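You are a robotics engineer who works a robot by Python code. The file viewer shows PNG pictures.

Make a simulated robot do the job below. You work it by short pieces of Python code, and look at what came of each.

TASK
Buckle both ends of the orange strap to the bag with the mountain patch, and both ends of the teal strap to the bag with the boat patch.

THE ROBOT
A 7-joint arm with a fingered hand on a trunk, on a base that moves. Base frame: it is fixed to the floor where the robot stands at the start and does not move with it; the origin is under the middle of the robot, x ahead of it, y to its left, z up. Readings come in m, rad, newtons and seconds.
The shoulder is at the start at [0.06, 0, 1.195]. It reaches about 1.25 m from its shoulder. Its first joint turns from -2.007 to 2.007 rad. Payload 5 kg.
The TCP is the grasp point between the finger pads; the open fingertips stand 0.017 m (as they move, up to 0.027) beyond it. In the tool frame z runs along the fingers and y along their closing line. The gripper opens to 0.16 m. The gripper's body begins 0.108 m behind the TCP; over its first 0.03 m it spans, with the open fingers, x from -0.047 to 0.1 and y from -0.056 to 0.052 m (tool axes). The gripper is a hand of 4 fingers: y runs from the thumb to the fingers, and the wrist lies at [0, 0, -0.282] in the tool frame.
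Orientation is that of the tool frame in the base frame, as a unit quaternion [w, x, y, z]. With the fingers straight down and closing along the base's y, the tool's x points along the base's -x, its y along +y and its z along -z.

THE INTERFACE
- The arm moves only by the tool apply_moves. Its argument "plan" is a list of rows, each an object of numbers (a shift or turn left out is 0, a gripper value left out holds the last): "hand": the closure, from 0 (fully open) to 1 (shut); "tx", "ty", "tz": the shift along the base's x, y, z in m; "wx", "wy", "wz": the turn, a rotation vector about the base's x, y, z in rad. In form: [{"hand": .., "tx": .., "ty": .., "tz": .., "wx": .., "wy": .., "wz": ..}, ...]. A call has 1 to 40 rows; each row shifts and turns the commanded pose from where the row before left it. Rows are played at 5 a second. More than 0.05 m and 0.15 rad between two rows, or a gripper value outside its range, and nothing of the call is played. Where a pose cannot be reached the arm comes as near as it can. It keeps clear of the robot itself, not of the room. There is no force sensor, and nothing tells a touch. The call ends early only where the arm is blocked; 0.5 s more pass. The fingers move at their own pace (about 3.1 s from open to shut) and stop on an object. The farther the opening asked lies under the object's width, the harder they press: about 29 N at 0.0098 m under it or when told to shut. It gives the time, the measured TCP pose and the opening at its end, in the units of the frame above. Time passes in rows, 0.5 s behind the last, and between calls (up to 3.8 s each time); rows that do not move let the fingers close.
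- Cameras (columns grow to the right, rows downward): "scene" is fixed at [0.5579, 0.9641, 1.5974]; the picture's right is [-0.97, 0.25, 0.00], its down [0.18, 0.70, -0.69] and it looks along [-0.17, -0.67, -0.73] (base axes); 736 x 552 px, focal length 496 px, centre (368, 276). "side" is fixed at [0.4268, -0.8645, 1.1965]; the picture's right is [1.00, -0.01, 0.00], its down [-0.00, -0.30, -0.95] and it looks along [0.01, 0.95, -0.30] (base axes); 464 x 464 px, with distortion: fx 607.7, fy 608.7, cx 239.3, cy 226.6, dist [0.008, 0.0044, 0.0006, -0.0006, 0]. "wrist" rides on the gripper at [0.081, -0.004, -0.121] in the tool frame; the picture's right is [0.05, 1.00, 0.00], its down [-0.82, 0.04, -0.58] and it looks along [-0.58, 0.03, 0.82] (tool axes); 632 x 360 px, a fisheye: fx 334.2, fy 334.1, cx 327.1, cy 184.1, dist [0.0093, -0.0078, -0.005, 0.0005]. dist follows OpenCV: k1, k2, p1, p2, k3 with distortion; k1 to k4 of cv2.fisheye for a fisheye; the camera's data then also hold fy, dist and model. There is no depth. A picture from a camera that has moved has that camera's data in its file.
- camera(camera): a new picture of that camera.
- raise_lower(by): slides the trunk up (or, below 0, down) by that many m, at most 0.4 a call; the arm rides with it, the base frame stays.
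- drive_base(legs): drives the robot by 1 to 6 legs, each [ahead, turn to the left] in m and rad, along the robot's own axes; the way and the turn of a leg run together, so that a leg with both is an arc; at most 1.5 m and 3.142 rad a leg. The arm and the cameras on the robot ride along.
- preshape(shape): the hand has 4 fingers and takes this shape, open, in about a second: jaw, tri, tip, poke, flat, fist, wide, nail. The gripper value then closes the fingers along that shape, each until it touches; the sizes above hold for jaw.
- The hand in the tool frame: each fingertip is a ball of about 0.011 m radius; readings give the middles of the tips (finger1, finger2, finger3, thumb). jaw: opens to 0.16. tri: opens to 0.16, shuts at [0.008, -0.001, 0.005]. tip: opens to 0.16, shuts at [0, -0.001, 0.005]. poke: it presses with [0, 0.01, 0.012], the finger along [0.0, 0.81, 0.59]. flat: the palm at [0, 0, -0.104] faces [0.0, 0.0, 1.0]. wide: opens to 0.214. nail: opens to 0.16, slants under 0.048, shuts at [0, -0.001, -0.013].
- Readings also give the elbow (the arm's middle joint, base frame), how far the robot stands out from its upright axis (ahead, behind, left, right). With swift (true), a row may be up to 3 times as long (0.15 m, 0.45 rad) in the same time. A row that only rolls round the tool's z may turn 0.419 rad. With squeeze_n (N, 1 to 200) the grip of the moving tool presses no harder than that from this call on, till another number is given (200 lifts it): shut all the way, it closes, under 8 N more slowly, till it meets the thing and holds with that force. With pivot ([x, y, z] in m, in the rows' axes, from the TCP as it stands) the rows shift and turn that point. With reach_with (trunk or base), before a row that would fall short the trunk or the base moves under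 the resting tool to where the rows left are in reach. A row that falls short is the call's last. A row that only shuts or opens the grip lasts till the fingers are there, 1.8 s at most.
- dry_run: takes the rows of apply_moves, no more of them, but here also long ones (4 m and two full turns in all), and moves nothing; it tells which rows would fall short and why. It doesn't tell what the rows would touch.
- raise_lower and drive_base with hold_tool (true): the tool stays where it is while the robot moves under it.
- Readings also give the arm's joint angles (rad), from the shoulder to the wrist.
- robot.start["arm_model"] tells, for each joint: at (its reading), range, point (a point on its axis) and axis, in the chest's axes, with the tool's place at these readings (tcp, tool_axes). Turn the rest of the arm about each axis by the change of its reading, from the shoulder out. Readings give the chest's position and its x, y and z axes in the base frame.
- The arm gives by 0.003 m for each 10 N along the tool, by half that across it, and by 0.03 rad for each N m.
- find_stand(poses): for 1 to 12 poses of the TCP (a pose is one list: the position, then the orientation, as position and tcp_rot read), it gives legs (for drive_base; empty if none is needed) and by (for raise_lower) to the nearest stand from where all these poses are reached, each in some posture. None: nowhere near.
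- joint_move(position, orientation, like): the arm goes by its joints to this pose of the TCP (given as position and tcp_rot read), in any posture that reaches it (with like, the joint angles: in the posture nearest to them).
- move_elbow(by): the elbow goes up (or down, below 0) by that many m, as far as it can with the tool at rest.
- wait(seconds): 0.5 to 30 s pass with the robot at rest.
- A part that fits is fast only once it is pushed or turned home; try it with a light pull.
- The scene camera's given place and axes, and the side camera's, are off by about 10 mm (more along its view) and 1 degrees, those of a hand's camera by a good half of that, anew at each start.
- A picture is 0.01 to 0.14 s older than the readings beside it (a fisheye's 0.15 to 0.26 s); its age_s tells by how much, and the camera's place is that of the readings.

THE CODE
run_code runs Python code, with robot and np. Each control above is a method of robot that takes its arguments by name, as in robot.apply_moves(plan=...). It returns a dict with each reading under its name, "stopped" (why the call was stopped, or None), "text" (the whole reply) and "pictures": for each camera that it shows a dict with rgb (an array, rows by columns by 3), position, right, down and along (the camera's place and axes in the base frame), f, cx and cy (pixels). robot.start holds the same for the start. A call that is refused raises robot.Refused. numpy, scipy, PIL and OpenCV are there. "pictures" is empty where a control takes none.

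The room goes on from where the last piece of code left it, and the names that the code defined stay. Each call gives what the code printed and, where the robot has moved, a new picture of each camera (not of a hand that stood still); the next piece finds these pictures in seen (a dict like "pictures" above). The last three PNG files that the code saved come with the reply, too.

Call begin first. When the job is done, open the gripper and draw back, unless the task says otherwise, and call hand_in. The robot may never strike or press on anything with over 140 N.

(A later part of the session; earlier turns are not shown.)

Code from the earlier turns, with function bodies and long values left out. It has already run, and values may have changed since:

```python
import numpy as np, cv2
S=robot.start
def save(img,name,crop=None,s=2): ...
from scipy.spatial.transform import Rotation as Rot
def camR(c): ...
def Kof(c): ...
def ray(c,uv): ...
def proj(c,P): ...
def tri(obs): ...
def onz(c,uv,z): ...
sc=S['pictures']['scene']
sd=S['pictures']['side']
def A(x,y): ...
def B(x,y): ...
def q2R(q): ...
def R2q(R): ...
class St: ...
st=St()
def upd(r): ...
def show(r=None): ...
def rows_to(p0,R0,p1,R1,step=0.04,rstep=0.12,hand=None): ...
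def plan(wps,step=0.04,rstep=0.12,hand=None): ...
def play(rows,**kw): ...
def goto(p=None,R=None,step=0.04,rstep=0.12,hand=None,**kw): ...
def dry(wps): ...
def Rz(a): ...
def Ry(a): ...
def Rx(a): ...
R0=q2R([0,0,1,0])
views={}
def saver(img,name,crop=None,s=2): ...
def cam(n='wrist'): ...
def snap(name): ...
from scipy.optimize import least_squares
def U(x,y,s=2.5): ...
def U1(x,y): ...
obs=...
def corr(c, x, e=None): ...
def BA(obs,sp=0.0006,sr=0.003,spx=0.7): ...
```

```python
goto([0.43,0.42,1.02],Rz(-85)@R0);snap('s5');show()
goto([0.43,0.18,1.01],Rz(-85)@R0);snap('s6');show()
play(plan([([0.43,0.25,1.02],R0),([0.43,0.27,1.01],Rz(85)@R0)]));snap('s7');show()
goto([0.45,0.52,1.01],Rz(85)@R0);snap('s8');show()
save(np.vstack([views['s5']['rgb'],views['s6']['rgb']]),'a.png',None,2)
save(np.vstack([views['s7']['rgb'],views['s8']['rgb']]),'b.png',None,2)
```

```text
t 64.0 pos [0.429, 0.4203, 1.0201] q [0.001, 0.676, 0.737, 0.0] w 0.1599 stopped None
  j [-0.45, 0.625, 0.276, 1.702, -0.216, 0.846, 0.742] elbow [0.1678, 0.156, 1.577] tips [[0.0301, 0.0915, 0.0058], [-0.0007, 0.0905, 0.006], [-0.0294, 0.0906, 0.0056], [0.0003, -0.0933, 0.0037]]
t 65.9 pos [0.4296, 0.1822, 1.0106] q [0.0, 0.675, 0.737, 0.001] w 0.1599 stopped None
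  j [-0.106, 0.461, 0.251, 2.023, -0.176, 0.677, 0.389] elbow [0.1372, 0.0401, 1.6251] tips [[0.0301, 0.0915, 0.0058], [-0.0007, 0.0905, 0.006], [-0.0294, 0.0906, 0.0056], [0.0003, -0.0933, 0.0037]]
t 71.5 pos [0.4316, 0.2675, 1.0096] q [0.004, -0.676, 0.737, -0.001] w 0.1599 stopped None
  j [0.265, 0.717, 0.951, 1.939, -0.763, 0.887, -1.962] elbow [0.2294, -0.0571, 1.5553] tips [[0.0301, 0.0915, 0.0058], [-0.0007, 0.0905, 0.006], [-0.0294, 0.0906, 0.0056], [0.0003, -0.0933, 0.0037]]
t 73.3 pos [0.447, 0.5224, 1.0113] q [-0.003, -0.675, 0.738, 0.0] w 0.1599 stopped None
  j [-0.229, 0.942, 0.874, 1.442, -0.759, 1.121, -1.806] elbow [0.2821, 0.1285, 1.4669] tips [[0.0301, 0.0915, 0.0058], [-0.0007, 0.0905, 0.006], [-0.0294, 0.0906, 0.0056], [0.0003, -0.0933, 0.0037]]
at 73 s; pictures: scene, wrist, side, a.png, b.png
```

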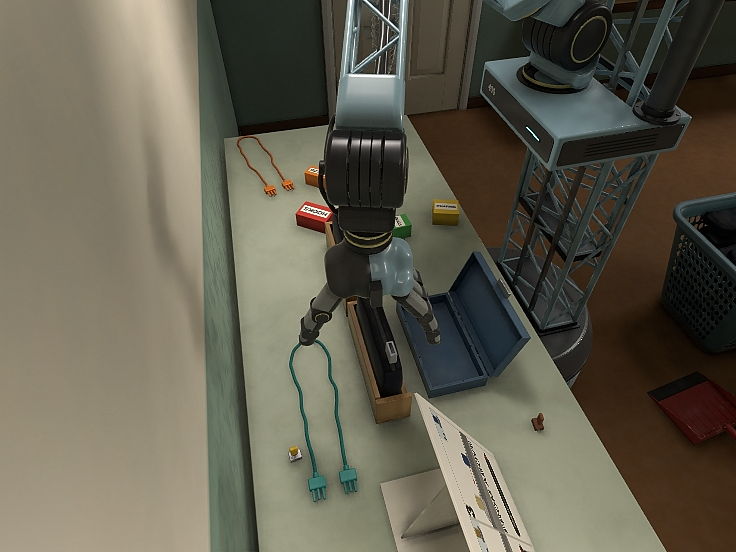

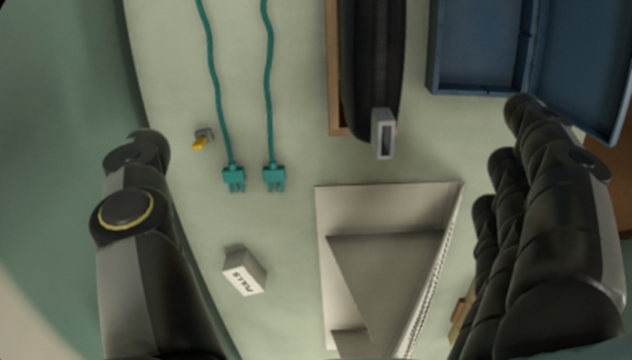

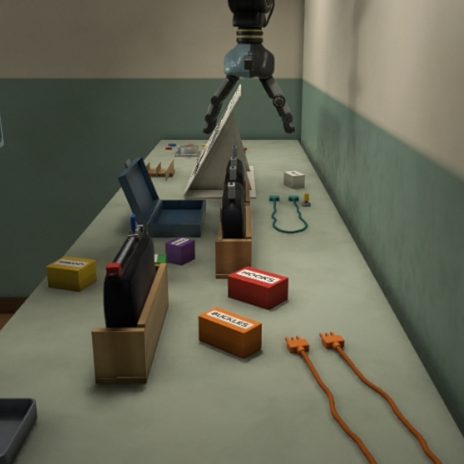

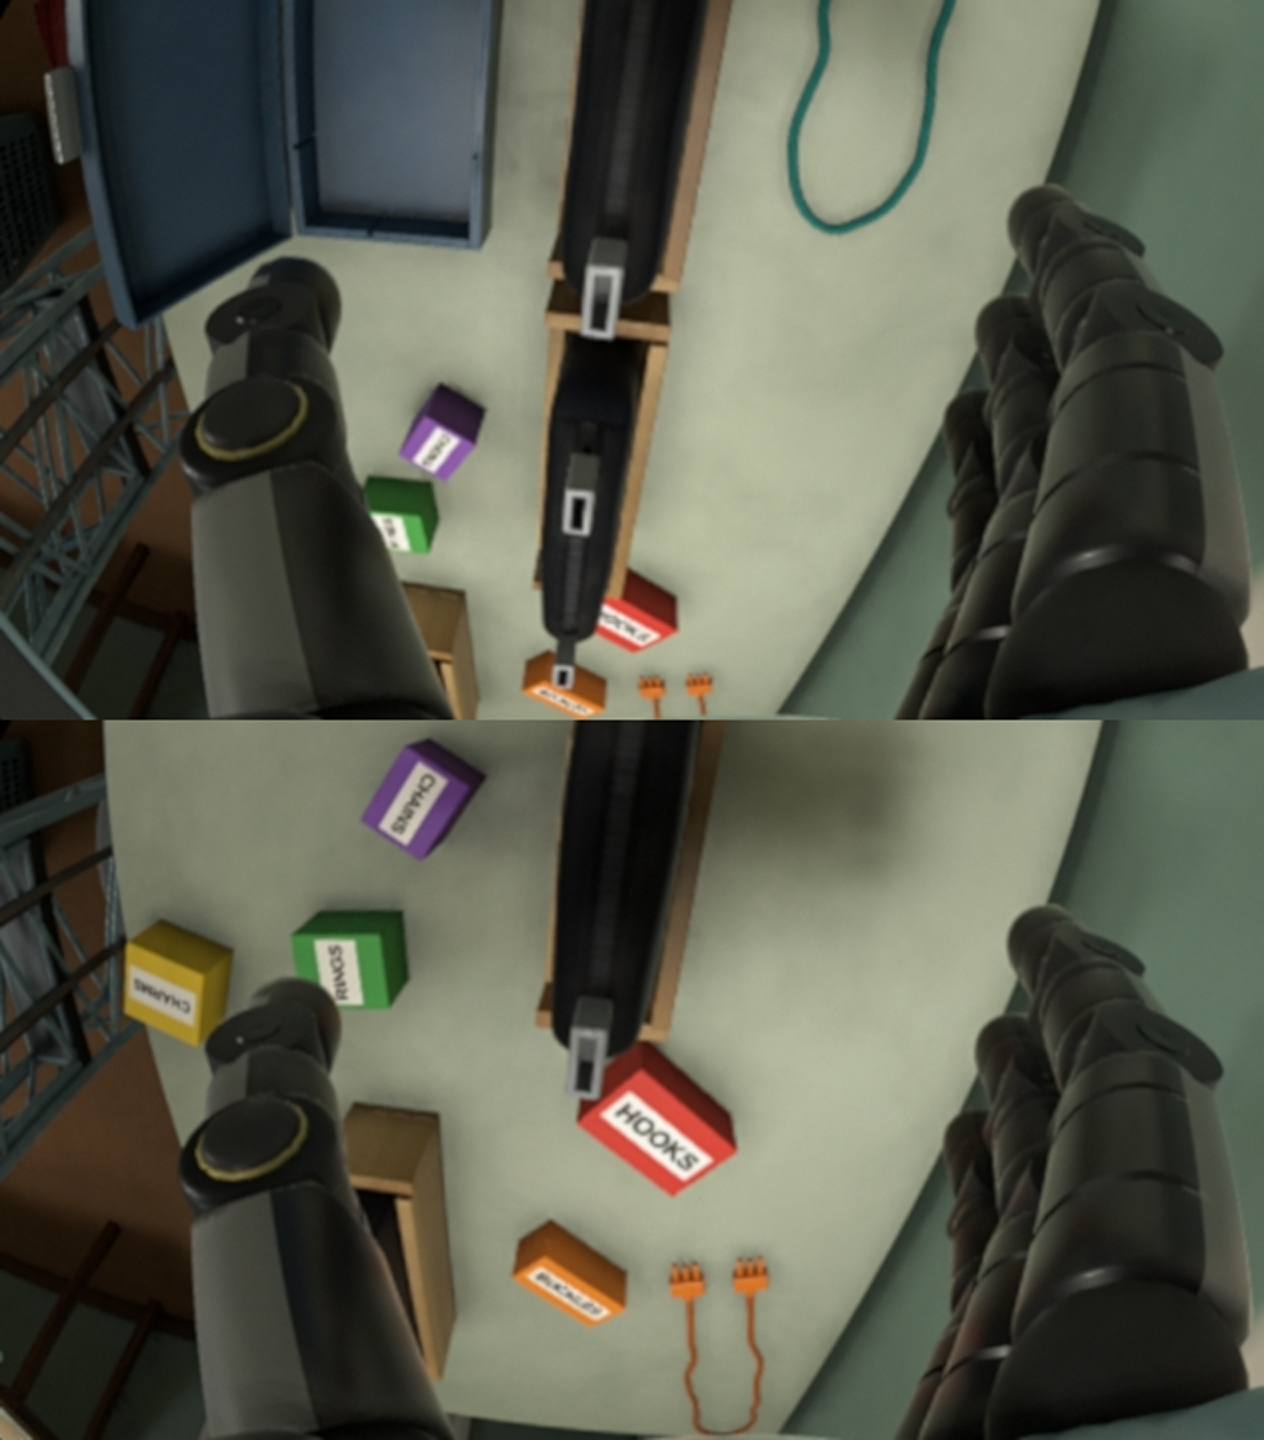

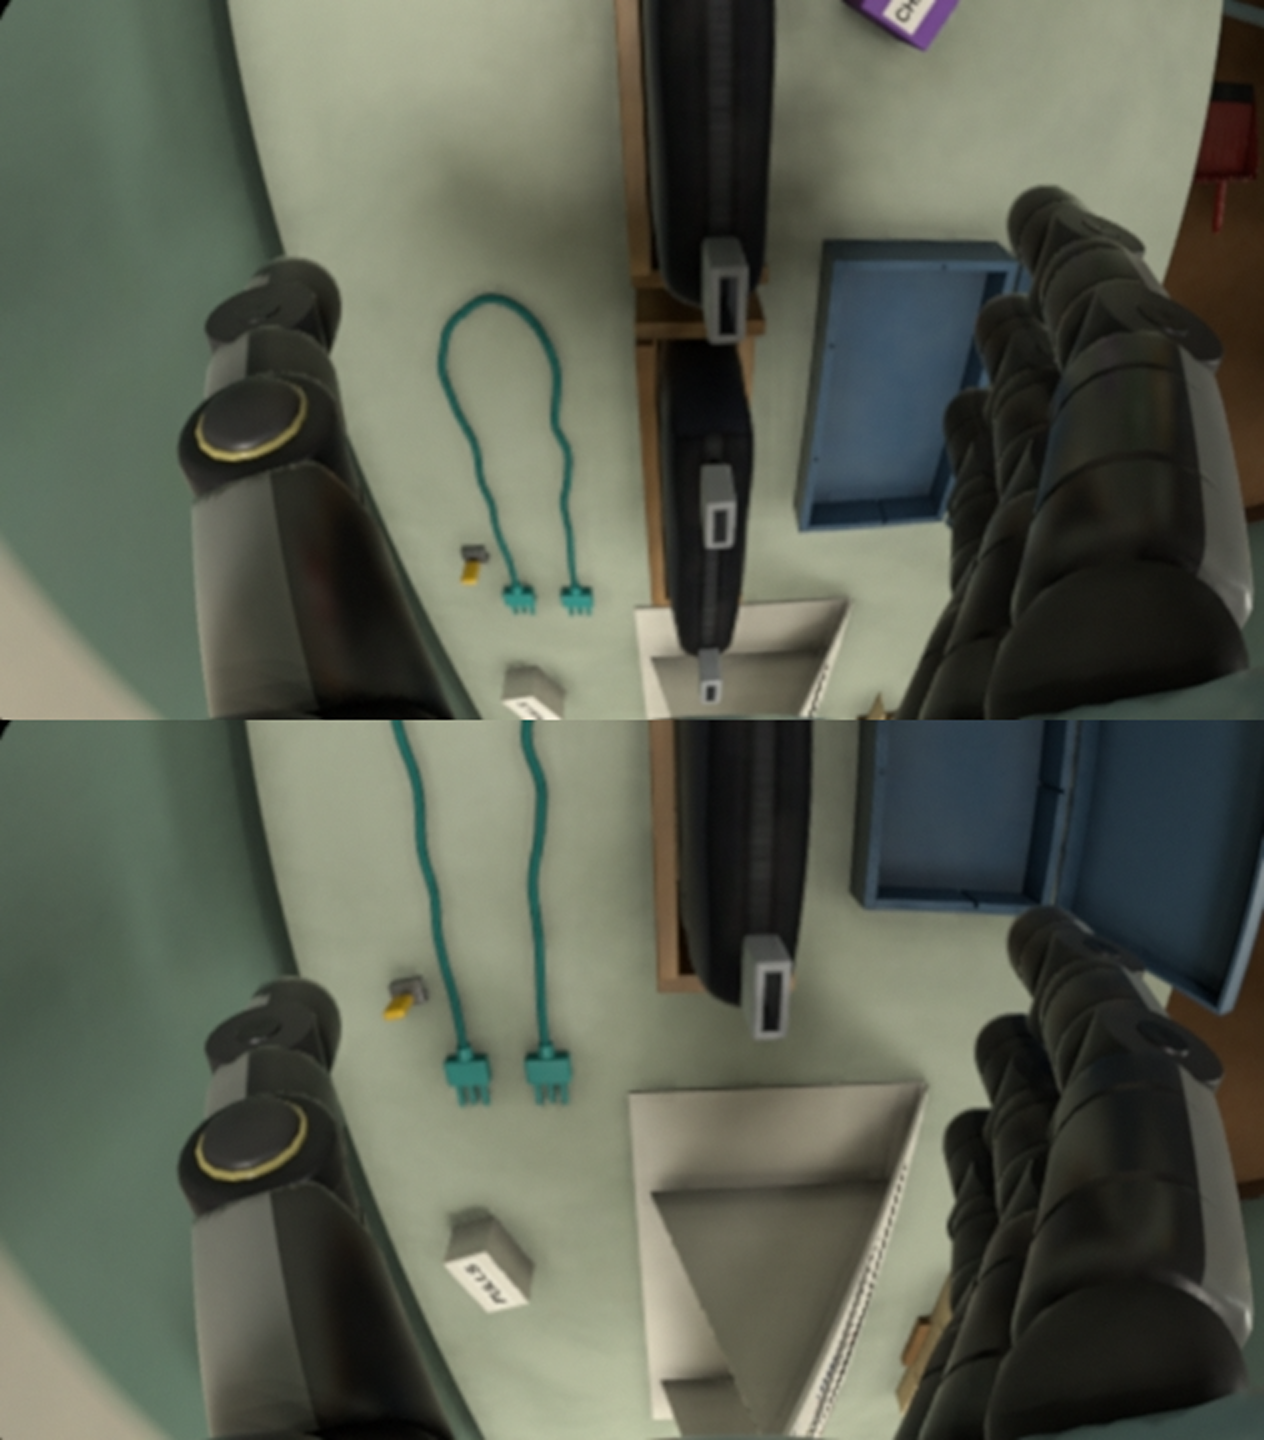

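```python
def V(x,y): return U(x,y%720,2)
obs.update({
'S1':{'s1':V(433,203),'s2':V(437,965),'s5':V(563,676),'s6':V(585,1066)},
'S2':{'s1':V(926,238),'s2':V(913,991),'s3':V(189,233),'s4':V(172,923),'s5':V(578,512),'s7':V(728,301)},
'S3':{'s3':V(449,228),'s4':V(440,914),'s5':V(600,302),'s7':V(719,526)},
'S4':{'s3':V(908,251),'s4':V(921,946),'s7':V(710,691),'s8':V(771,1002)},
'BC':{'s3':V(1041,120),'s4':V(1016,998),'s7':V(635,607),'s8':V(629,1093)},
'Rt1':{'s1':V(220,270),'s2':V(218,853),'s6':V(673,1196),'o4':U(1074,627),'s5':V(634,652)},
'Rt2':{'s2':V(300,888),'s6':V(737,1149),'o4':U(1022,724),'s5':V(678,629)},
'Rt4':{'s1':V(285,149),'s6':V(577,1121),'o2':U(1519,127)},
'T1':{'s7':V(519,600),'s8':V(468,1073)},
'T2':{'s7':V(577,601),'s8':V(548,1071),'s3':V(979,174)},
'Y':{'s7':V(470,578),'s8':V(395,1013),'s4':V(874,1201),'s3':V(866,269)},
})
obs['B1'].update({'s1':V(46,213),'s2':V(21,850),'s6':V(591,1326)})
obs['B2'].update({'s1':V(78,247),'s2':V(63,857),'s6':V(626,1307)})
obs.pop('TC',None)
MX,EE,PP=BA(obs)
for n in ['s1','s2','s3','s4','s5','s6','s7','s8']:
    c=views[n]; print(n,c['tR'].T@(c['position']-c['tp']))
```

```text
mount [-0.0025  0.007  -0.0054  0.0077 -0.001   0.0029] sd [0.0005 0.0009 0.0011 0.0024 0.002  0.0018] cost 92.45924847005276 108
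o1 [-0.0001  0.0005  0.0012  0.0017 -0.0008 -0.0006]
o2 [ 0.0008  0.0002 -0.0005 -0.0016  0.0019 -0.0023]
o3 [-0.0001 -0.001   0.0003 -0.0014  0.0003 -0.0008]
o4 [-0.0005 -0.0002 -0.0007 -0.0005  0.0002  0.0051]
s1 [ 0.0004 -0.0019  0.0006 -0.0032  0.0001  0.0007]
s2 [ 0.0003 -0.0006 -0.0003  0.0021 -0.0004 -0.0006]
s3 [-0.0004 -0.0025  0.0002 -0.0038  0.0004 -0.0014]
s4 [ 0.0021  0.0014  0.0002  0.0034 -0.0018  0.0008]
s5 [-0.0001  0.0007 -0.0003  0.0007 -0.0002 -0.0009]
s6 [-0.0001  0.0044 -0.0009  0.0028 -0.0008  0.0005]
s7 [-0.0005  0.001   0.0007  0.0022 -0.0004 -0.0024]
s8 [-0.0007 -0.0006 -0.0002 -0.0008  0.0025  0.0012]
L1 [ 0.4298 -0.1623  0.8352] [0.0006 0.0005 0.0016]
L2 [ 0.4403 -0.1493  0.8357] [0.0005 0.0005 0.0016]
B1 [ 0.4271 -0.1734  0.8354] [0.0005 0.0005 0.0015]
B2 [ 0.4514 -0.145   0.8345] [0.0005 0.0005 0.0015]
B2b [ 0.4508 -0.1457  0.7994] [0.0006 0.0006 0.0019]
p2a [ 0.4865 -0.1271  0.8047] [0.0005 0.0005 0.0017]
p2b [ 0.4944 -0.1267  0.8057] [0.0006 0.0005 0.0017]
p2c [ 0.502  -0.1237  0.8056] [0.0006 0.0005 0.0018]
p1a [ 0.5343 -0.1158  0.8065] [0.0007 0.0006 0.0018]
p1c [ 0.5498 -0.1122  0.8069] [0.0009 0.0006 0.0019]
Rb [ 0.4678 -0.0233  0.8007] [0.0006 0.0013 0.0021]
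S1 [0.4095 0.1466 0.9586] [0.0005 0.0007 0.0013]
S2 [0.4114 0.2898 0.9583] [0.0004 0.0005 0.0012]
S3 [0.4121 0.3913 0.9591] [0.0005 0.0006 0.0013]
S4 [0.4136 0.5367 0.9584] [0.0006 0.0008 0.0013]
BC [0.4692 0.6787 0.8011] [0.0012 0.0023 0.003 ]
Rt1 [ 0.4679 -0.0233  0.8358] [0.0006 0.0008 0.0014]
Rt2 [0.4995 0.0185 0.8356] [0.0007 0.0008 0.0015]
Rt4 [0.4039 0.0268 0.8352] [0.0007 0.0008 0.0015]
T1 [0.565  0.6515 0.8124] [0.0019 0.0031 0.0038]
T2 [0.5162 0.6546 0.8089] [0.0014 0.0021 0.0028]
Y [0.5929 0.5983 0.8309] [0.0017 0.0016 0.0025]
s1 [ 0.0818 -0.0048 -0.1196]
s2 [ 0.0804 -0.0055 -0.1185]
s3 [ 0.0816 -0.0058 -0.1203]
s4 [ 0.082  -0.005  -0.1198]
s5 [ 0.0804 -0.0043 -0.1204]
s6 [ 0.08   -0.0049 -0.1198]
s7 [ 0.0825 -0.0034 -0.1195]
s8 [ 0.0818 -0.0043 -0.1198]
at 73 s; pictures: none, as the robot has not moved
```

```python
def snap(name,w=0.6):
    upd(robot.wait(seconds=w))
    c=cam(); c['tp']=st.p.copy(); c['tR']=st.R.copy(); c['tips']=np.array(st.r['fingertips']); views[name]=c; return c
play(plan([([0.45,0.45,1.08],Rz(85)@R0),([0.45,-0.28,1.04],Rz(90)@R0),([0.45,-0.30,0.97],Rz(90)@R0)]));show()
prof=[]
for sh,h in [('jaw',0.75),('tip',0.75),('nail',0.77)]:
    upd(robot.preshape(shape=sh)); play([{'hand':h}]+[{}]*8); snap('h_'+sh); s=cam('side'); prof.append((s,st.p.copy(),st.R.copy(),np.array(st.r['fingertips']))); show()
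def gridimg(s,p,R,tips):
    ys=np.arange(-0.14,0.15,0.0005); zs=np.arange(-0.20,0.04,0.0005)
    Y,Z=np.meshgrid(ys,zs); P=p+np.c_[np.zeros(Y.size),Y.ravel(),Z.ravel()]@R.T
    uv=proj(s,P).reshape(*Y.shape,2).astype(np.float32)
    im=cv2.remap(s['rgb'],uv[...,0],uv[...,1],cv2.INTER_CUBIC)
    im=(255*(im/255.)**0.6).astype(np.uint8)
    for y in np.arange(-0.14,0.15,0.02): cv2.line(im,(int((y+0.14)/0.0005+.5),0),(int((y+0.14)/0.0005+.5),479),(255,255,0) if abs(y)<1e-6 else (0,160,255),1)
    for z in np.arange(-0.2,0.04,0.02): cv2.line(im,(0,int((z+0.2)/0.0005+.5)),(579,int((z+0.2)/0.0005+.5)),(255,255,0) if abs(z)<1e-6 else (0,160,255),1)
    for t in tips: cv2.circle(im,(int((t[1]+0.14)/0.0005),int((t[2]+0.2)/0.0005)),22,(255,0,0),1)
    return im
save(np.vstack([gridimg(*p) for p in prof]),'a.png',None,1.2)
```

```text
t 78.5 pos [0.45, -0.3003, 0.9679] q [-0.001, 0.707, -0.707, -0.003] w 0.1599 stopped None
  j [1.199, 0.878, 0.995, 1.852, -0.904, 0.955, -2.918] elbow [0.0591, -0.3582, 1.4926] tips [[0.0301, 0.0915, 0.0058], [-0.0007, 0.0905, 0.006], [-0.0294, 0.0906, 0.0056], [0.0003, -0.0933, 0.0037]]
t 84.3 pos [0.4503, -0.3002, 0.9681] q [0.001, -0.707, 0.707, 0.003] w 0.0395 stopped None
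  j [1.197, 0.876, 0.995, 1.854, -0.906, 0.953, -2.916] elbow [0.0632, -0.3571, 1.4994] tips [[0.0305, 0.0294, 0.0056], [0.0003, 0.0306, 0.007], [-0.0302, 0.0297, 0.0073], [0.0007, -0.032, 0.0043]]
t 90.2 pos [0.4503, -0.3003, 0.9681] q [0.001, -0.707, 0.707, 0.003] w 0.0397 stopped None
  j [1.197, 0.876, 0.995, 1.854, -0.906, 0.953, -2.916] elbow [0.0632, -0.3571, 1.4994] tips [[0.0298, 0.1224, -0.0129], [-0.0007, 0.0301, 0.0065], [-0.0294, 0.123, -0.0132], [-0.0005, -0.0332, 0.0046]]
t 96.5 pos [0.4503, -0.3003, 0.9681] q [0.001, -0.707, 0.707, 0.003] w 0.0367 stopped None
  j [1.197, 0.876, 0.995, 1.854, -0.906, 0.953, -2.916] elbow [0.0632, -0.3571, 1.4994] tips [[0.0304, 0.1243, -0.0148], [-0.0006, 0.0287, -0.0107], [-0.0292, 0.1244, -0.0149], [0.0002, -0.0326, -0.0145]]
at 97 s; pictures: scene, wrist, side, a.png
```

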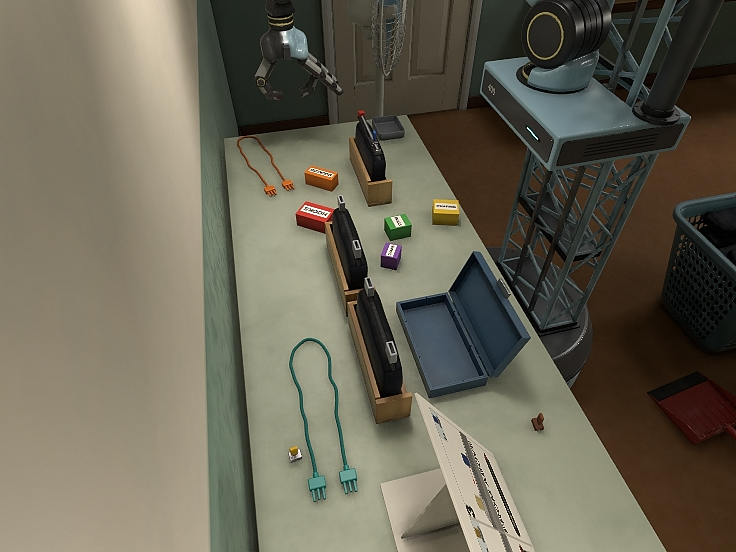

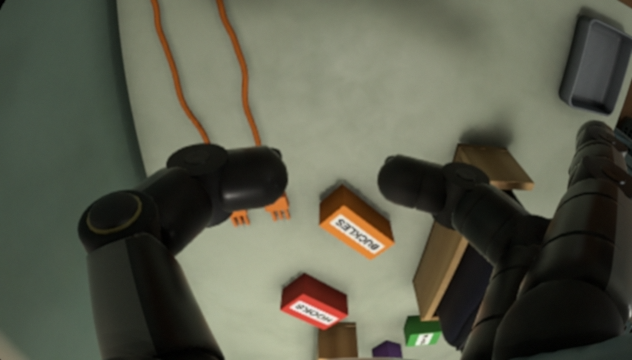

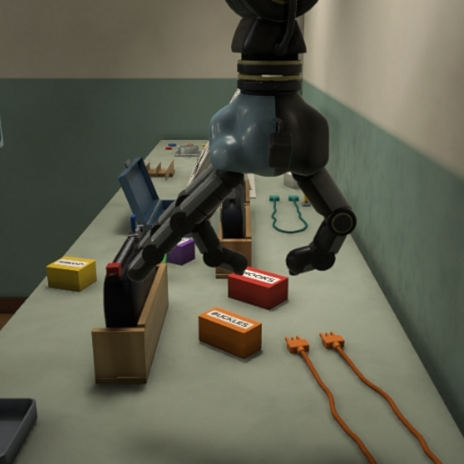

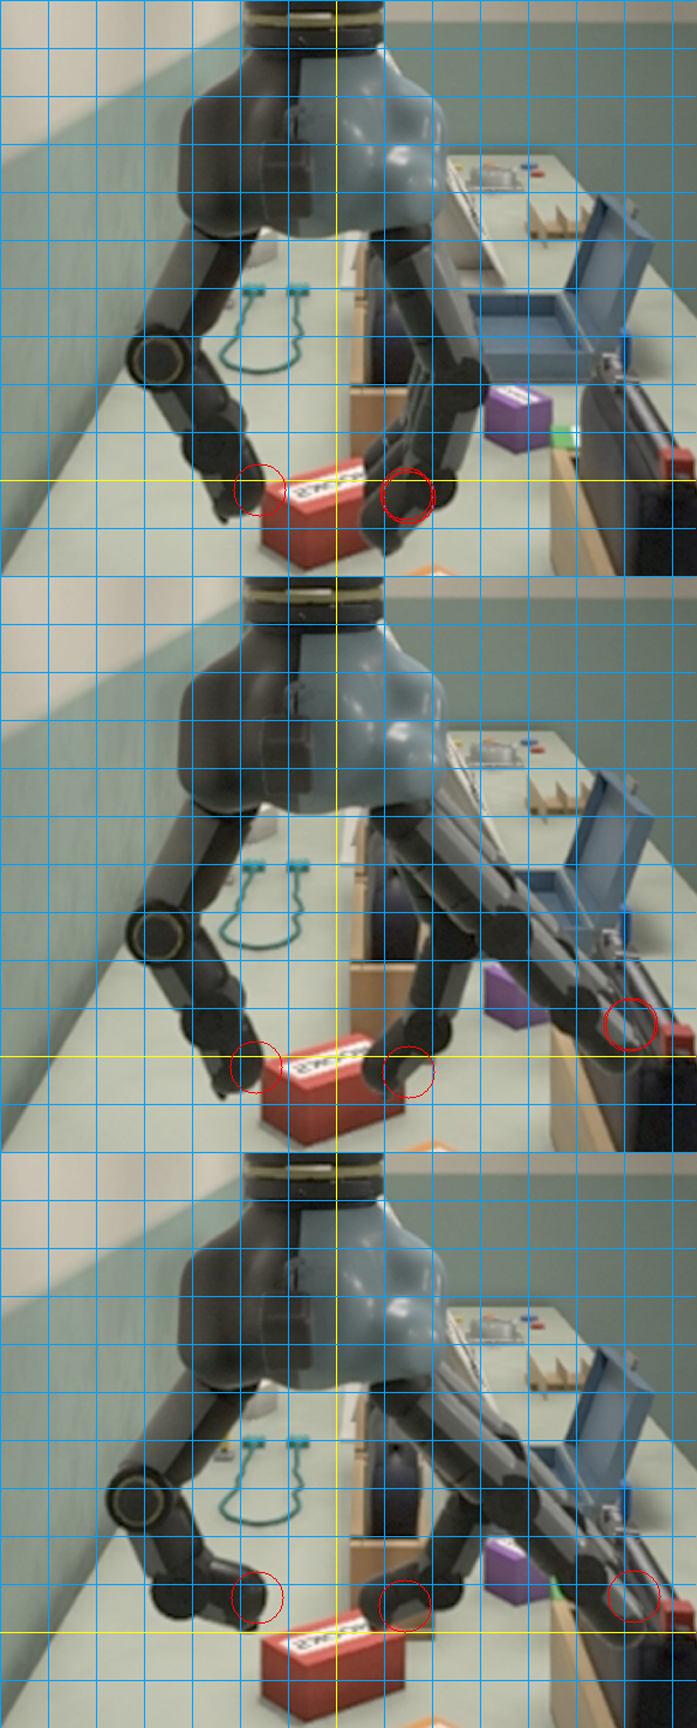

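```python
def fitcam(c,pairs):
    def f(x):
        d=corr(c,x); return np.concatenate([x[:3]/0.012,x[3:]/0.02]+[(proj(d,P)[0]-uv)/0.7 for P,uv in pairs])
    s=least_squares(f,np.zeros(6),x_scale=1e-2,loss='soft_l1'); print(s.x,np.round(s.fun[6:]*0.7,1)); return s.x
SCX=fitcam(sc,[(PP['S1'],A(422,323)),(PP['S2'],A(469,461)),(PP['S3'],A(505,575)),(PP['S4'],A(574,773)),(PP['BC'],A(542,1180)),(PP['Rt2'],A(288,370)),(PP['Rt1'],A(319,335)),(PP['B2'],A(314,249)),(PP['B1'],A(332,228)),(PP['Y'],A(282,1073)),(PP['p2b'],A(267,298))])
SDX=fitcam(sd,[(PP['S1'],B(694,552)),(PP['S2'],B(699,502)),(PP['S3'],B(703,475)),(PP['S4'],B(704,441)),(PP['BC'],B(768,588)),(PP['Rt2'],B(864,834)),(PP['Rt1'],B(806,866)),(PP['Rt4'],B(685,822)),(PP['B2'],B(785,969)),(PP['B1'],B(735,997)),(PP['Y'],B(920,581)),(PP['Rb'],B(806,927))])
def C(c):
    if c.get('model')=='fisheye': return corr(c,MX)
    if c.get('model')=='radial': return corr(c,SDX)
    return corr(c,SCX)
def topmap(c,x0=0.05,x1=0.70,y0=-0.45,y1=0.85,res=0.001,z=0.803,grid=0.05):
    # picture: right = -y (as seen from the robot), up = +x
    xs=np.arange(x1,x0,-res); ys=np.arange(y1,y0,-res); Y,X=np.meshgrid(ys,xs)
    uv=proj(C(c),np.c_[X.ravel(),Y.ravel(),np.full(X.size,z)]).reshape(*X.shape,2).astype(np.float32)
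    im=cv2.remap(c['rgb'],uv[...,0],uv[...,1],cv2.INTER_CUBIC); ov=im.copy()
    if grid:
        for x in np.arange(np.ceil(x0/grid)*grid,x1,grid):
            r=int(round((x1-x)/res)); cv2.line(ov,(0,r),(im.shape[1],r),(255,255,255),1)
        for y in np.arange(np.ceil(y0/grid)*grid,y1,grid):
            k=int(round((y1-y)/res)); cv2.line(ov,(k,0),(k,im.shape[0]),(255,255,255),1)
        im=cv2.addWeighted(im,0.7,ov,0.3,0)
        for x in np.arange(np.ceil(x0/grid)*grid,x1,grid): cv2.putText(im,'%.2f'%x,(2,int(round((x1-x)/res))-2),0,0.4,(255,255,0),1)
        for y in np.arange(np.ceil(y0/grid)*grid,y1,grid): cv2.putText(im,'%.2f'%y,(int(round((y1-y)/res))+2,12),0,0.4,(255,255,0),1)
    return im
save(topmap(sc),'a.png',None,1.3)
```

```text
[ 0.0027  0.0005 -0.0065  0.0009 -0.0064  0.0088] [ 0.1  1.1 -0.5  0.2  0.6 -0.2  0.1 -0.3  0.1  0.2 -0.4  0.6 -0.7 -0.3 -0.5  0.2  0.6 -0.4 -0.2 -0.1  1.4 -0.7]
[-0.0091  0.0076 -0.02    0.0095 -0.0058 -0.0041] [ 0.6 -0.1  0.4  0.4 -0.4 -0.5  0.2 -0.2 -0.   1.1 -0.2 -0.6  0.7 -1.3 -0.3  1.7  0.1  0.5 -1.1  0.4 -0.4 -0.3  0.3 -0.5]
at 97 s; pictures: a.png
```

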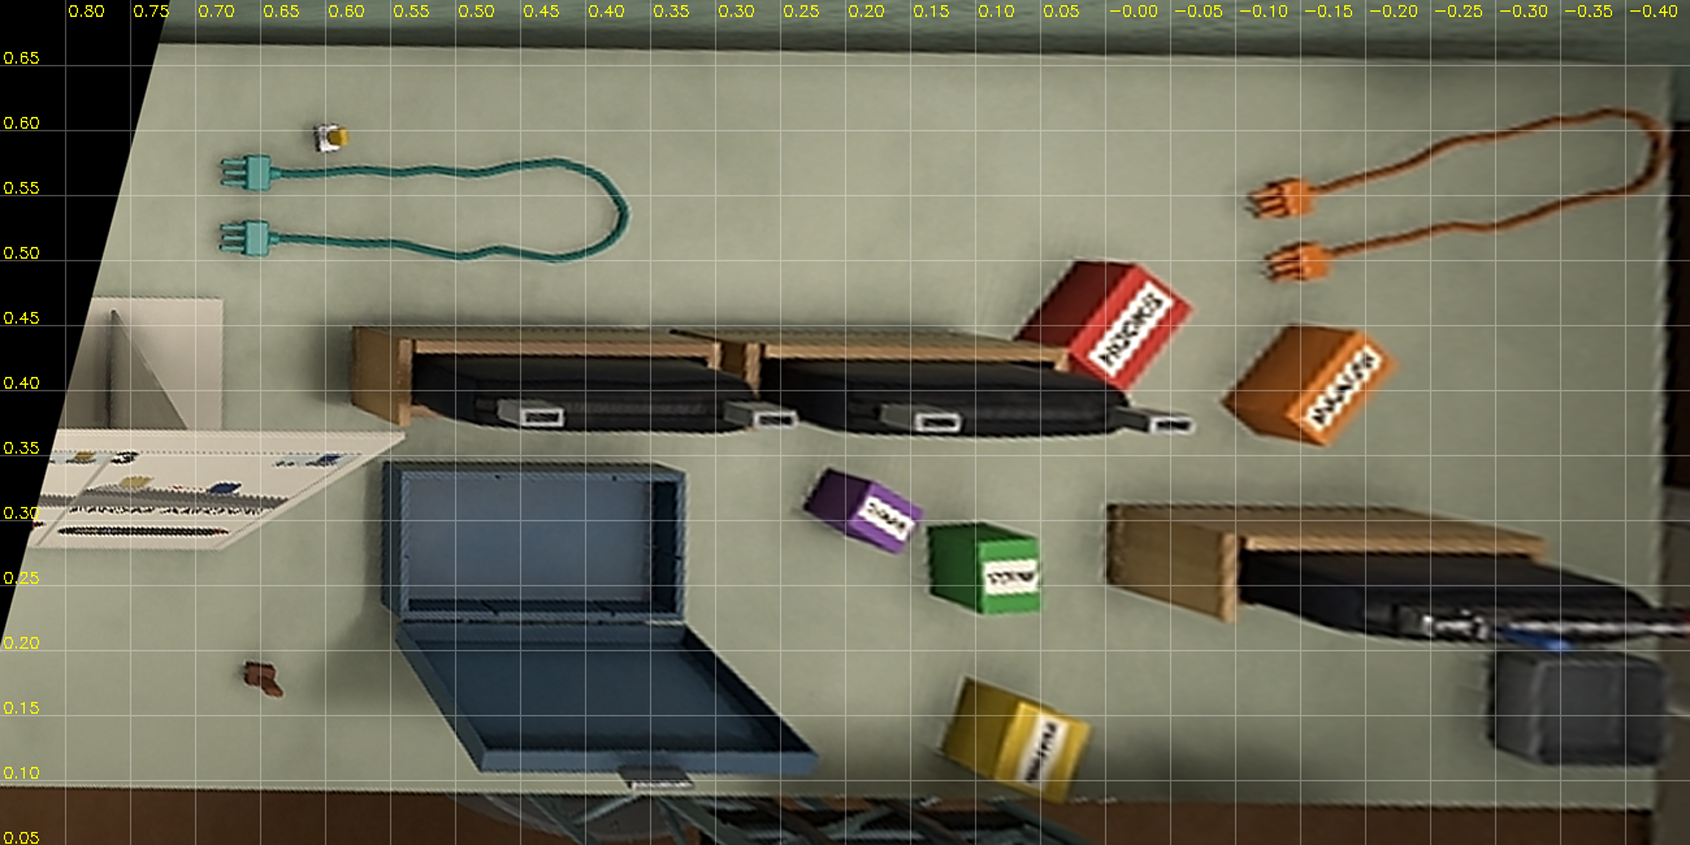

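```python
Cs,Cd=C(sc),C(sd)
def W(n): return corr(views[n],MX,EE.get(n))
print('boardtop',tri([(Cs,A(648,910)),(Cd,B(722,255))]))
print('board bottom',onz(W('s8'),V(925,1084),0.803),onz(W('s7'),V(848,600),0.803),onz(Cd,B(553,585),0.803))
print('lid near',tri([(Cs,A(828,486)),(Cd,B(357,530)),(W('s5'),V(133,326))]),'far',tri([(Cs,A(990,742)),(Cd,B(420,472)),(W('s8'),V(1222,1010))]))
print('stand far top back',tri([(Cs,A(527,927)),(W('s8'),V(659,992)),(W('s4'),V(913,980))]))
print('stand far top front',tri([(Cs,A(636,918)),(W('s4'),V(935,849)),(W('s3'),V(972,44))]))
print('stand near top back',tri([(Cd,B(753,718)),(W('s6'),V(664,1040)),(W('s1'),V(411,240))]))
print('stand near top front',tri([(Cd,B(647,718)),(W('s6'),V(537,1024)),(W('s1'),V(407,98))]))
print('stand3',onz(Cd,B(288,1147),0.8),onz(Cd,B(438,1147),0.8),onz(Cs,A(505,347),0.8),onz(Cs,A(574,338),0.8))
print('pulls',onz(Cd,B(852,557),0.8),onz(Cd,B(913,560),0.8),onz(W('s8'),V(485,1210),0.8))
# wall: paint line seen in wrist views from different places
def wallfit(sets):
    def f(x):
        r=[]
        for c,uvs in sets:
            for uv in uvs:
                o,d=ray(c,uv); t=(x[0]+0.01*o[1]-o[0])/(d[0]-0.01*d[1]); r.append(o[2]+t*d[2]-x[1])
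        return np.array(r)
    s=least_squares(f,[0.67,1.0]); print('wall x,z',s.x,s.fun)
wallfit([(W('s2'),[V(640,1359),V(300,1322)]),(W('s3'),[V(640,629),V(400,611)]),(Cs,[(205,300),(198,100),(211,540)]),(Cd,[B(1392,530),B(1050,325)]),(C(S['pictures']['wrist']),[(320,207),(220,200)])])
for n,uv in [('s1',V(640,545)),('s1',V(850,549)),('s4',V(640,1257)),('s8',V(270,860)),('s8',V(400,1290)),('o2',U(900,620))]: print('edge',onz(W(n),uv,0.8))
```

```text
boardtop (array([0.4306, 0.6938, 1.0891]), [0.0026, 0.0026])
board bottom [0.2796 0.6784 0.803 ] [0.2803 0.6792 0.803 ] [0.2782 0.6932 0.803 ]
lid near (array([0.18  , 0.3374, 0.9269]), [0.0032, 0.0044, 0.0024]) far (array([0.183 , 0.557 , 0.9294]), [0.004, 0.0033, 0.002])
stand far top back (array([0.4476, 0.5729, 0.8752]), [0.0014, 0.0009, 0.0021])
stand far top front (array([0.3875, 0.5777, 0.8677]), [0.0007, 0.0013, 0.0009])
stand near top back (array([0.4425, 0.1071, 0.8705]), [0.0001, 0.0004, 0.0004])
stand near top front (array([0.3822, 0.1075, 0.8702]), [0.0004, 0.0006, 0.0002])
stand3 [ 0.2474 -0.2341  0.8   ] [ 0.308  -0.2343  0.8   ] [ 0.3109 -0.0093  0.8   ] [ 0.2504 -0.0055  0.8   ]
pulls [0.554  0.8173 0.8   ] [0.6111 0.805  0.8   ] [0.5818 0.7781 0.8   ]
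wall x,z [0.6716 1.0484] [-0.0019 -0.0048 -0.0001  0.0002 -0.0055  0.0044 -0.      0.0044  0.0014  0.0018  0.    ]
edge [0.6583 0.2147 0.8   ]
edge [0.6588 0.3578 0.8   ]
edge [0.664  0.4601 0.8   ]
edge [0.6654 0.5095 0.8   ]
edge [0.6808 0.8762 0.8   ]
edge [ 0.6596 -0.1017  0.8   ]
at 97 s; pictures: none, as the robot has not moved
```

```python
def seg(a,b,r,name):
    a,b=np.array(a,float),np.array(b,float); n=int(np.linalg.norm(b-a)/0.006)+2
    return [(a+(b-a)*t,r,name) for t in np.linspace(0,1,n)]
def handmodel(shape='tip',w=0.035):
    h=w/2+0.011; d=(w-0.04)/2; S_=[]
    th=[(0,-h-0.001,0.004),(0,-0.043-d*0.9,-0.017),(0,-0.065-d*0.4,-0.052),(0,-0.035,-0.105)]
    S_+=seg(th[0],th[1],0.0115,'thumbtip')+seg(th[1],th[2],0.0135,'thumb')+seg(th[2],th[3],0.0145,'thumb')
    for x in (0.03,0,-0.03):
        act=(x==0) or shape=='jaw' or (shape=='tri' and x>0)
        f=[(x,h,0.006),(x,0.047+d*0.9,-0.010),(x,0.060+d*0.4,-0.045),(x,0.032,-0.105)] if act else [(x,0.124,-0.014),(x,0.107,-0.03),(x,0.077,-0.06),(x,0.032,-0.105)]
        n='finger' if act else 'spare'
        S_+=seg(f[0],f[1],0.011,n+'tip')+seg(f[1],f[2],0.012,n)+seg(f[2],f[3],0.013,n)
    for x in (-0.022,0.022):
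        for y in (-0.031,0.027): S_+=seg((x,y,-0.125),(x,y,-0.145),0.028,'palm')
    S_+=seg((0,0,-0.15),(0,0,-0.24),0.036,'wrist')+[(np.array([0,0,-0.282]),0.062,'wrist')]
    S_+=seg((0.04,-0.004,-0.13),(0.085,-0.004,-0.13),0.008,'cam')+[(np.array([0.088,-0.004,-0.128]),0.02,'cam')]
    S_+=[(np.array([-0.052,0,-0.13]),0.015,'palm')]
    return np.array([s[0] for s in S_]),np.array([s[1] for s in S_]),np.array([s[2] for s in S_])
OB={}
def addbox(n,lo,hi,yaw=0,R=None):
    lo,hi=np.array(lo,float),np.array(hi,float); OB[n]=((lo+hi)/2,(hi-lo)/2,Rz(yaw) if R is None else R)
def addc(n,c,h,R): OB[n]=(np.array(c,float),np.array(h,float),R)
addbox('wall',(0.672,-1,0),(0.872,1.4,2.5),-0.57)
addbox('standB',(0.382,0.105,0.8),(0.444,0.335,0.873),-0.57);addbox('standM',(0.385,0.348,0.8),(0.448,0.579,0.873),-0.57)
addbox('bagB',(0.391,0.115,0.8),(0.430,0.322,0.93),-0.57);addbox('bagM',(0.393,0.36,0.8),(0.433,0.568,0.93),-0.57)
for k in '1234': addc('S'+k,PP['S'+k]-[0,0,0.015],(0.007,0.015,0.015),Rz(-0.57))
addbox('case',(0.225,0.335,0.8),(0.343,0.556,0.83))
addc('lid',(0.198,0.446,0.875),(0.014,0.112,0.062),Ry(-22))
addc('board',(0.355,0.88,0.945),(0.004,0.2,0.165),Ry(28)); addbox('boardbase',(0.28,0.678,0.8),(0.471,1.05,0.804)); addbox('boardsup',(0.33,0.76,0.8),(0.46,0.77,1.0))
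addc('hooks',(0.4517,0.0227,0.8175),(0.041,0.0265,0.0175),Rz(-38))
addc('buckles',(0.41,-0.134,0.8175),(0.04,0.019,0.0175),Rz(-40))
addbox('stand3',(0.247,-0.235,0.8),(0.311,-0.005,0.873));addbox('bag3',(0.258,-0.225,0.8),(0.30,-0.015,0.96))
addbox('slider',(0.582,0.587,0.8),(0.605,0.608,0.834));addbox('pulls',(0.55,0.775,0.8),(0.615,0.84,0.84))
addbox('purple',(0.295,0.17,0.8),(0.342,0.232,0.835));addbox('green',(0.24,0.09,0.8),(0.30,0.137,0.835));addbox('yellow',(0.11,0.06,0.8),(0.18,0.13,0.835))
def clear(p,R,shape='tip',w=0.035):
    P,r,nm=handmodel(shape,w); P=p+P@R.T; out={}
    for n,(c,h,Rb) in OB.items():
        q=np.abs((P-c)@Rb)-h; d=np.linalg.norm(np.maximum(q,0),axis=1)+np.minimum(q.max(1),0)-r; i=d.argmin(); out[n]=(d[i],nm[i])
    d=P[:,2]-0.8-r; m=~np.isin(nm,['thumbtip','fingertip']); i=np.where(m)[0][d[m].argmin()]; out['table']=(d[i],nm[i])
    return out
def fmt(out,k=4): return ', '.join('%s %.3f(%s)'%(n,d,m) for n,(d,m) in sorted(out.items(),key=lambda t:t[1][0])[:k])
def pathclear(wps,shape='tip',w=0.035,k=4):
    p,R=st.p.copy(),st.R.copy()
    for j,(p1,R1) in enumerate(wps):
        p1=p if p1 is None else np.array(p1,float); R1=R if R1 is None else R1
        rv=Rot.from_matrix(R1@R.T).as_rotvec(); best={}
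        n=int(max(np.linalg.norm(p1-p)/0.01,np.linalg.norm(rv)/0.05))+2
        for t in np.linspace(0,1,n):
            for a,b in clear(p+(p1-p)*t,Rot.from_rotvec(rv*t).as_matrix()@R,shape,w).items():
                if a not in best or b[0]<best[a][0]: best[a]=b
        print(' leg',j,fmt(best,k)); p,R=p1,R1
def Rgrasp(yaw,al,camcord=True):
    a=np.array([np.cos(np.radians(yaw)),np.sin(np.radians(yaw)),0]); u=np.array([0,0,1.]); s,c=np.sin(np.radians(al)),np.cos(np.radians(al))
    z=a*s-u*c; x=(-a*c-u*s)*(1 if camcord else -1); return np.c_[x,np.cross(z,x),z]
def Rins(al,camcord=True):
    s,c=np.sin(np.radians(al)),np.cos(np.radians(al)); z=np.array([c,0,-s]); x=np.array([s,0,c])*(1 if camcord else -1)
    return Rz(-0.57)@np.c_[x,np.cross(z,x),z]
PIN=np.array([0,-0.001,0.005])
for al in (20,25,30):
    for n,P in [('T2',(0.517,0.654,0.811)),('T1',(0.567,0.653,0.811))]:
        R=Rgrasp(90,al); print(al,n,fmt(clear(np.array(P)-R@PIN,R)))
    R=Rgrasp(102,al,False); print(al,'O2',fmt(clear(np.array((0.499,-0.15,0.811))-R@PIN,R)))
    for cc in (True,False):
        for k in '1234':
            R=Rins(al,cc); print('  ',al,cc,'S'+k,fmt(clear(PP['S'+k]+[-0.005,0,0.008]-R@PIN,R,w=0.026)))
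```

```text
20 T2 table 0.008(sparetip), standM 0.008(spare), boardbase 0.018(fingertip), bagM 0.023(spare)
20 T1 table 0.008(sparetip), slider 0.022(thumb), standM 0.024(spare), boardbase 0.024(sparetip)
20 O2 buckles 0.006(thumb), table 0.008(sparetip), wall 0.029(sparetip), stand3 0.116(thumb)
   20 True S1 S1 0.001(thumbtip), bagB 0.025(fingertip), bag3 0.069(spare), S2 0.075(thumb)
   20 True S2 S2 0.001(thumbtip), bagB 0.009(sparetip), S1 0.015(sparetip), S3 0.041(thumb)
   20 True S3 S3 0.001(thumbtip), bagB 0.010(sparetip), S2 0.017(sparetip), bagM 0.026(fingertip)
   20 True S4 S4 0.001(thumbtip), bagM 0.009(sparetip), S3 0.016(sparetip), standM 0.061(sparetip)
   20 False S1 S1 0.001(thumbtip), bagB 0.009(sparetip), S2 0.016(sparetip), standB 0.061(sparetip)
   20 False S2 S2 0.001(thumbtip), bagM 0.009(sparetip), S3 0.016(sparetip), bagB 0.025(fingertip)
   20 False S3 S3 0.001(thumbtip), bagM 0.009(sparetip), S4 0.016(sparetip), lid 0.037(cam)
   20 False S4 S4 0.001(thumbtip), board 0.011(sparetip), bagM 0.025(fingertip), lid 0.038(cam)
25 T2 standM 0.002(spare), table 0.005(sparetip), bagM 0.018(spare), boardbase 0.018(fingertip)
25 T1 table 0.005(sparetip), slider 0.020(thumb), standM 0.022(spare), boardbase 0.026(sparetip)
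25 O2 table 0.005(sparetip), buckles 0.007(thumb), wall 0.029(sparetip), stand3 0.117(thumb)
   25 True S1 S1 0.001(thumbtip), bagB 0.025(fingertip), bag3 0.068(spare), S2 0.075(thumb)
   25 True S2 S2 0.001(thumbtip), bagB 0.012(sparetip), S1 0.017(sparetip), S3 0.042(thumb)
   25 True S3 S3 0.001(thumbtip), bagB 0.013(sparetip), S2 0.018(sparetip), bagM 0.026(fingertip)
   25 True S4 S4 0.001(thumbtip), bagM 0.012(sparetip), S3 0.017(sparetip), standM 0.064(sparetip)
   25 False S1 S1 0.001(thumbtip), bagB 0.012(sparetip), S2 0.018(sparetip), standB 0.064(sparetip)
   25 False S2 S2 0.001(thumbtip), bagM 0.012(sparetip), S3 0.018(sparetip), bagB 0.025(fingertip)
   25 False S3 S3 0.001(thumbtip), bagM 0.012(sparetip), S4 0.017(sparetip), lid 0.039(cam)
   25 False S4 S4 0.001(thumbtip), board 0.012(sparetip), bagM 0.025(fingertip), lid 0.040(cam)
30 T2 standM -0.002(spare), table 0.001(sparetip), bagM 0.014(spare), slider 0.016(thumb)
30 T1 table 0.001(sparetip), slider 0.017(thumb), standM 0.020(spare), boardbase 0.028(sparetip)
30 O2 table 0.001(sparetip), buckles 0.009(thumb), wall 0.029(sparetip), stand3 0.118(thumb)
   30 True S1 S1 0.001(thumbtip), bagB 0.025(fingertip), bag3 0.067(spare), S2 0.076(thumb)
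   30 True S2 S2 0.001(thumbtip), bagB 0.015(sparetip), S1 0.018(sparetip), S3 0.042(thumb)
   30 True S3 S3 0.001(thumbtip), bagB 0.016(sparetip), S2 0.020(sparetip), bagM 0.026(fingertip)
   30 True S4 S4 0.001(thumbtip), bagM 0.015(sparetip), S3 0.019(sparetip), standM 0.066(sparetip)
   30 False S1 S1 0.001(thumbtip), bagB 0.016(sparetip), S2 0.019(sparetip), standB 0.067(sparetip)
   30 False S2 S2 0.001(thumbtip), bagM 0.015(sparetip), S3 0.019(sparetip), bagB 0.025(fingertip)
   30 False S3 S3 0.001(thumbtip), bagM 0.015(sparetip), S4 0.019(sparetip), S2 0.043(thumb)
   30 False S4 S4 0.001(thumbtip), board 0.012(sparetip), bagM 0.025(fingertip), lid 0.044(cam)
at 97 s; pictures: none, as the robot has not moved
```

```python
goto([0.47,-0.30,1.08],None)
upd(robot.preshape(shape='tip')); play([{'hand':0.75}])
Rg=Rgrasp(90,20)
wps=[([0.52,0.2,1.1],Rz(90)@R0),([0.56,0.58,1.06],Rg),([0.57,0.63,0.98],Rg),([0.56,0.655,0.90],Rg),([0.545,0.655,0.86],Rg)]
pathclear(wps,w=0.04); dry(wps);
```

```text
leg 0 wall 0.072(thumb), bag3 0.135(sparetip), S1 0.137(fingertip), S2 0.151(sparetip)
 leg 1 wall 0.036(thumb), board 0.066(sparetip), S4 0.095(sparetip), S3 0.111(sparetip)
 leg 2 wall 0.027(thumb), board 0.043(sparetip), S4 0.046(sparetip), bagM 0.051(sparetip)
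 leg 3 wall 0.027(thumb), bagM 0.033(sparetip), standM 0.042(sparetip), board 0.045(sparetip)
 leg 4 standM 0.025(spare), bagM 0.035(spare), wall 0.037(thumb), slider 0.042(thumbtip)
every row is in reach
fingertips at the last pose, as now bent (base frame): [[0.419, 0.621, 0.864], [0.516, 0.656, 0.854], [0.419, 0.677, 0.884], [0.577, 0.655, 0.857]]
at 101 s; pictures: scene, wrist, side
```

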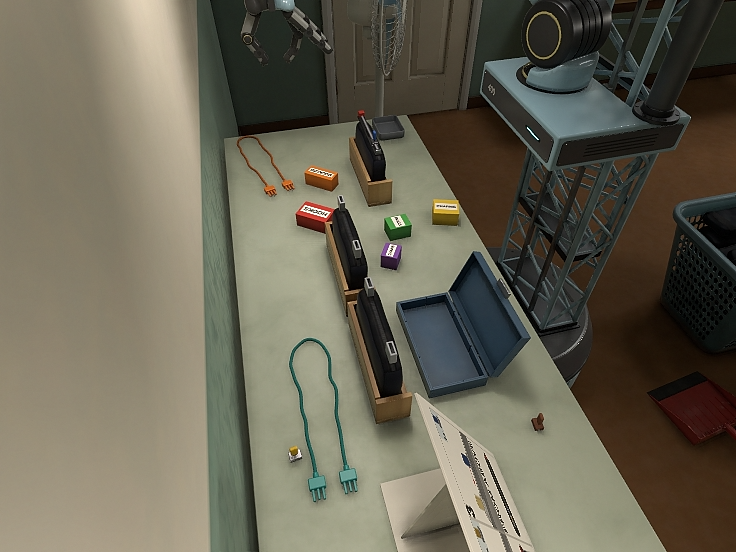

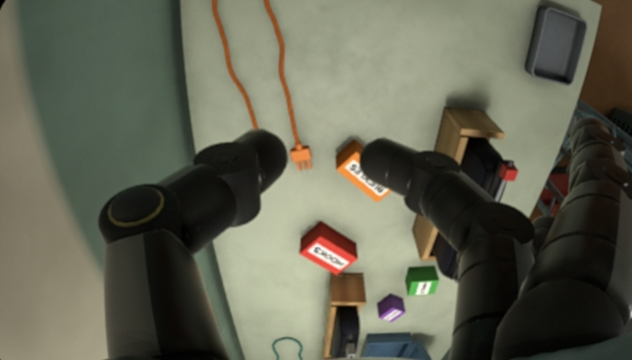

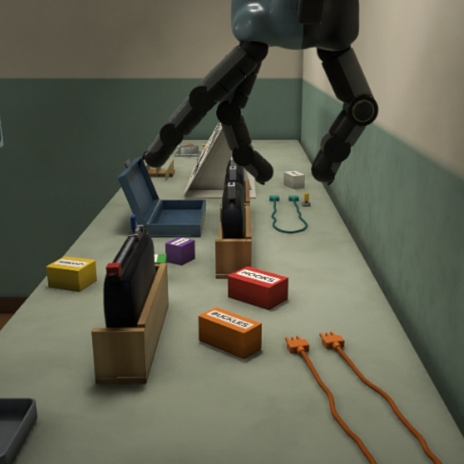

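```python
play(plan(wps[:2])); play(plan(wps[2:4],step=0.02)); snap('t1'); show()
play(plan(wps[4:],step=0.015)); snap('t2'); show()
save(views['t1'],'a.png',(220,40,440,200),5); save(views['t2'],'b.png',(220,40,440,200),5)
```

```text
t 109.6 pos [0.5573, 0.6551, 0.9026] q [0.126, -0.696, 0.696, 0.122] w 0.0403 stopped None
  j [-0.272, 1.309, 0.983, 1.049, -0.852, 0.909, -2.075] elbow [0.3413, 0.1666, 1.3034] tips [[0.0304, 0.1243, -0.0148], [-0.0006, 0.0295, 0.0053], [-0.0292, 0.1244, -0.0149], [0.0006, -0.0323, 0.0042]]
t 111.2 pos [0.5455, 0.654, 0.8603] q [0.126, -0.696, 0.696, 0.122] w 0.0403 stopped None
  j [-0.274, 1.344, 0.967, 1.079, -0.885, 0.855, -2.049] elbow [0.3449, 0.1703, 1.2807] tips [[0.0304, 0.1243, -0.0148], [-0.0006, 0.0295, 0.0053], [-0.0292, 0.1244, -0.0149], [0.0006, -0.0323, 0.0042]]
at 111 s; pictures: scene, wrist, side, a.png, b.png
```

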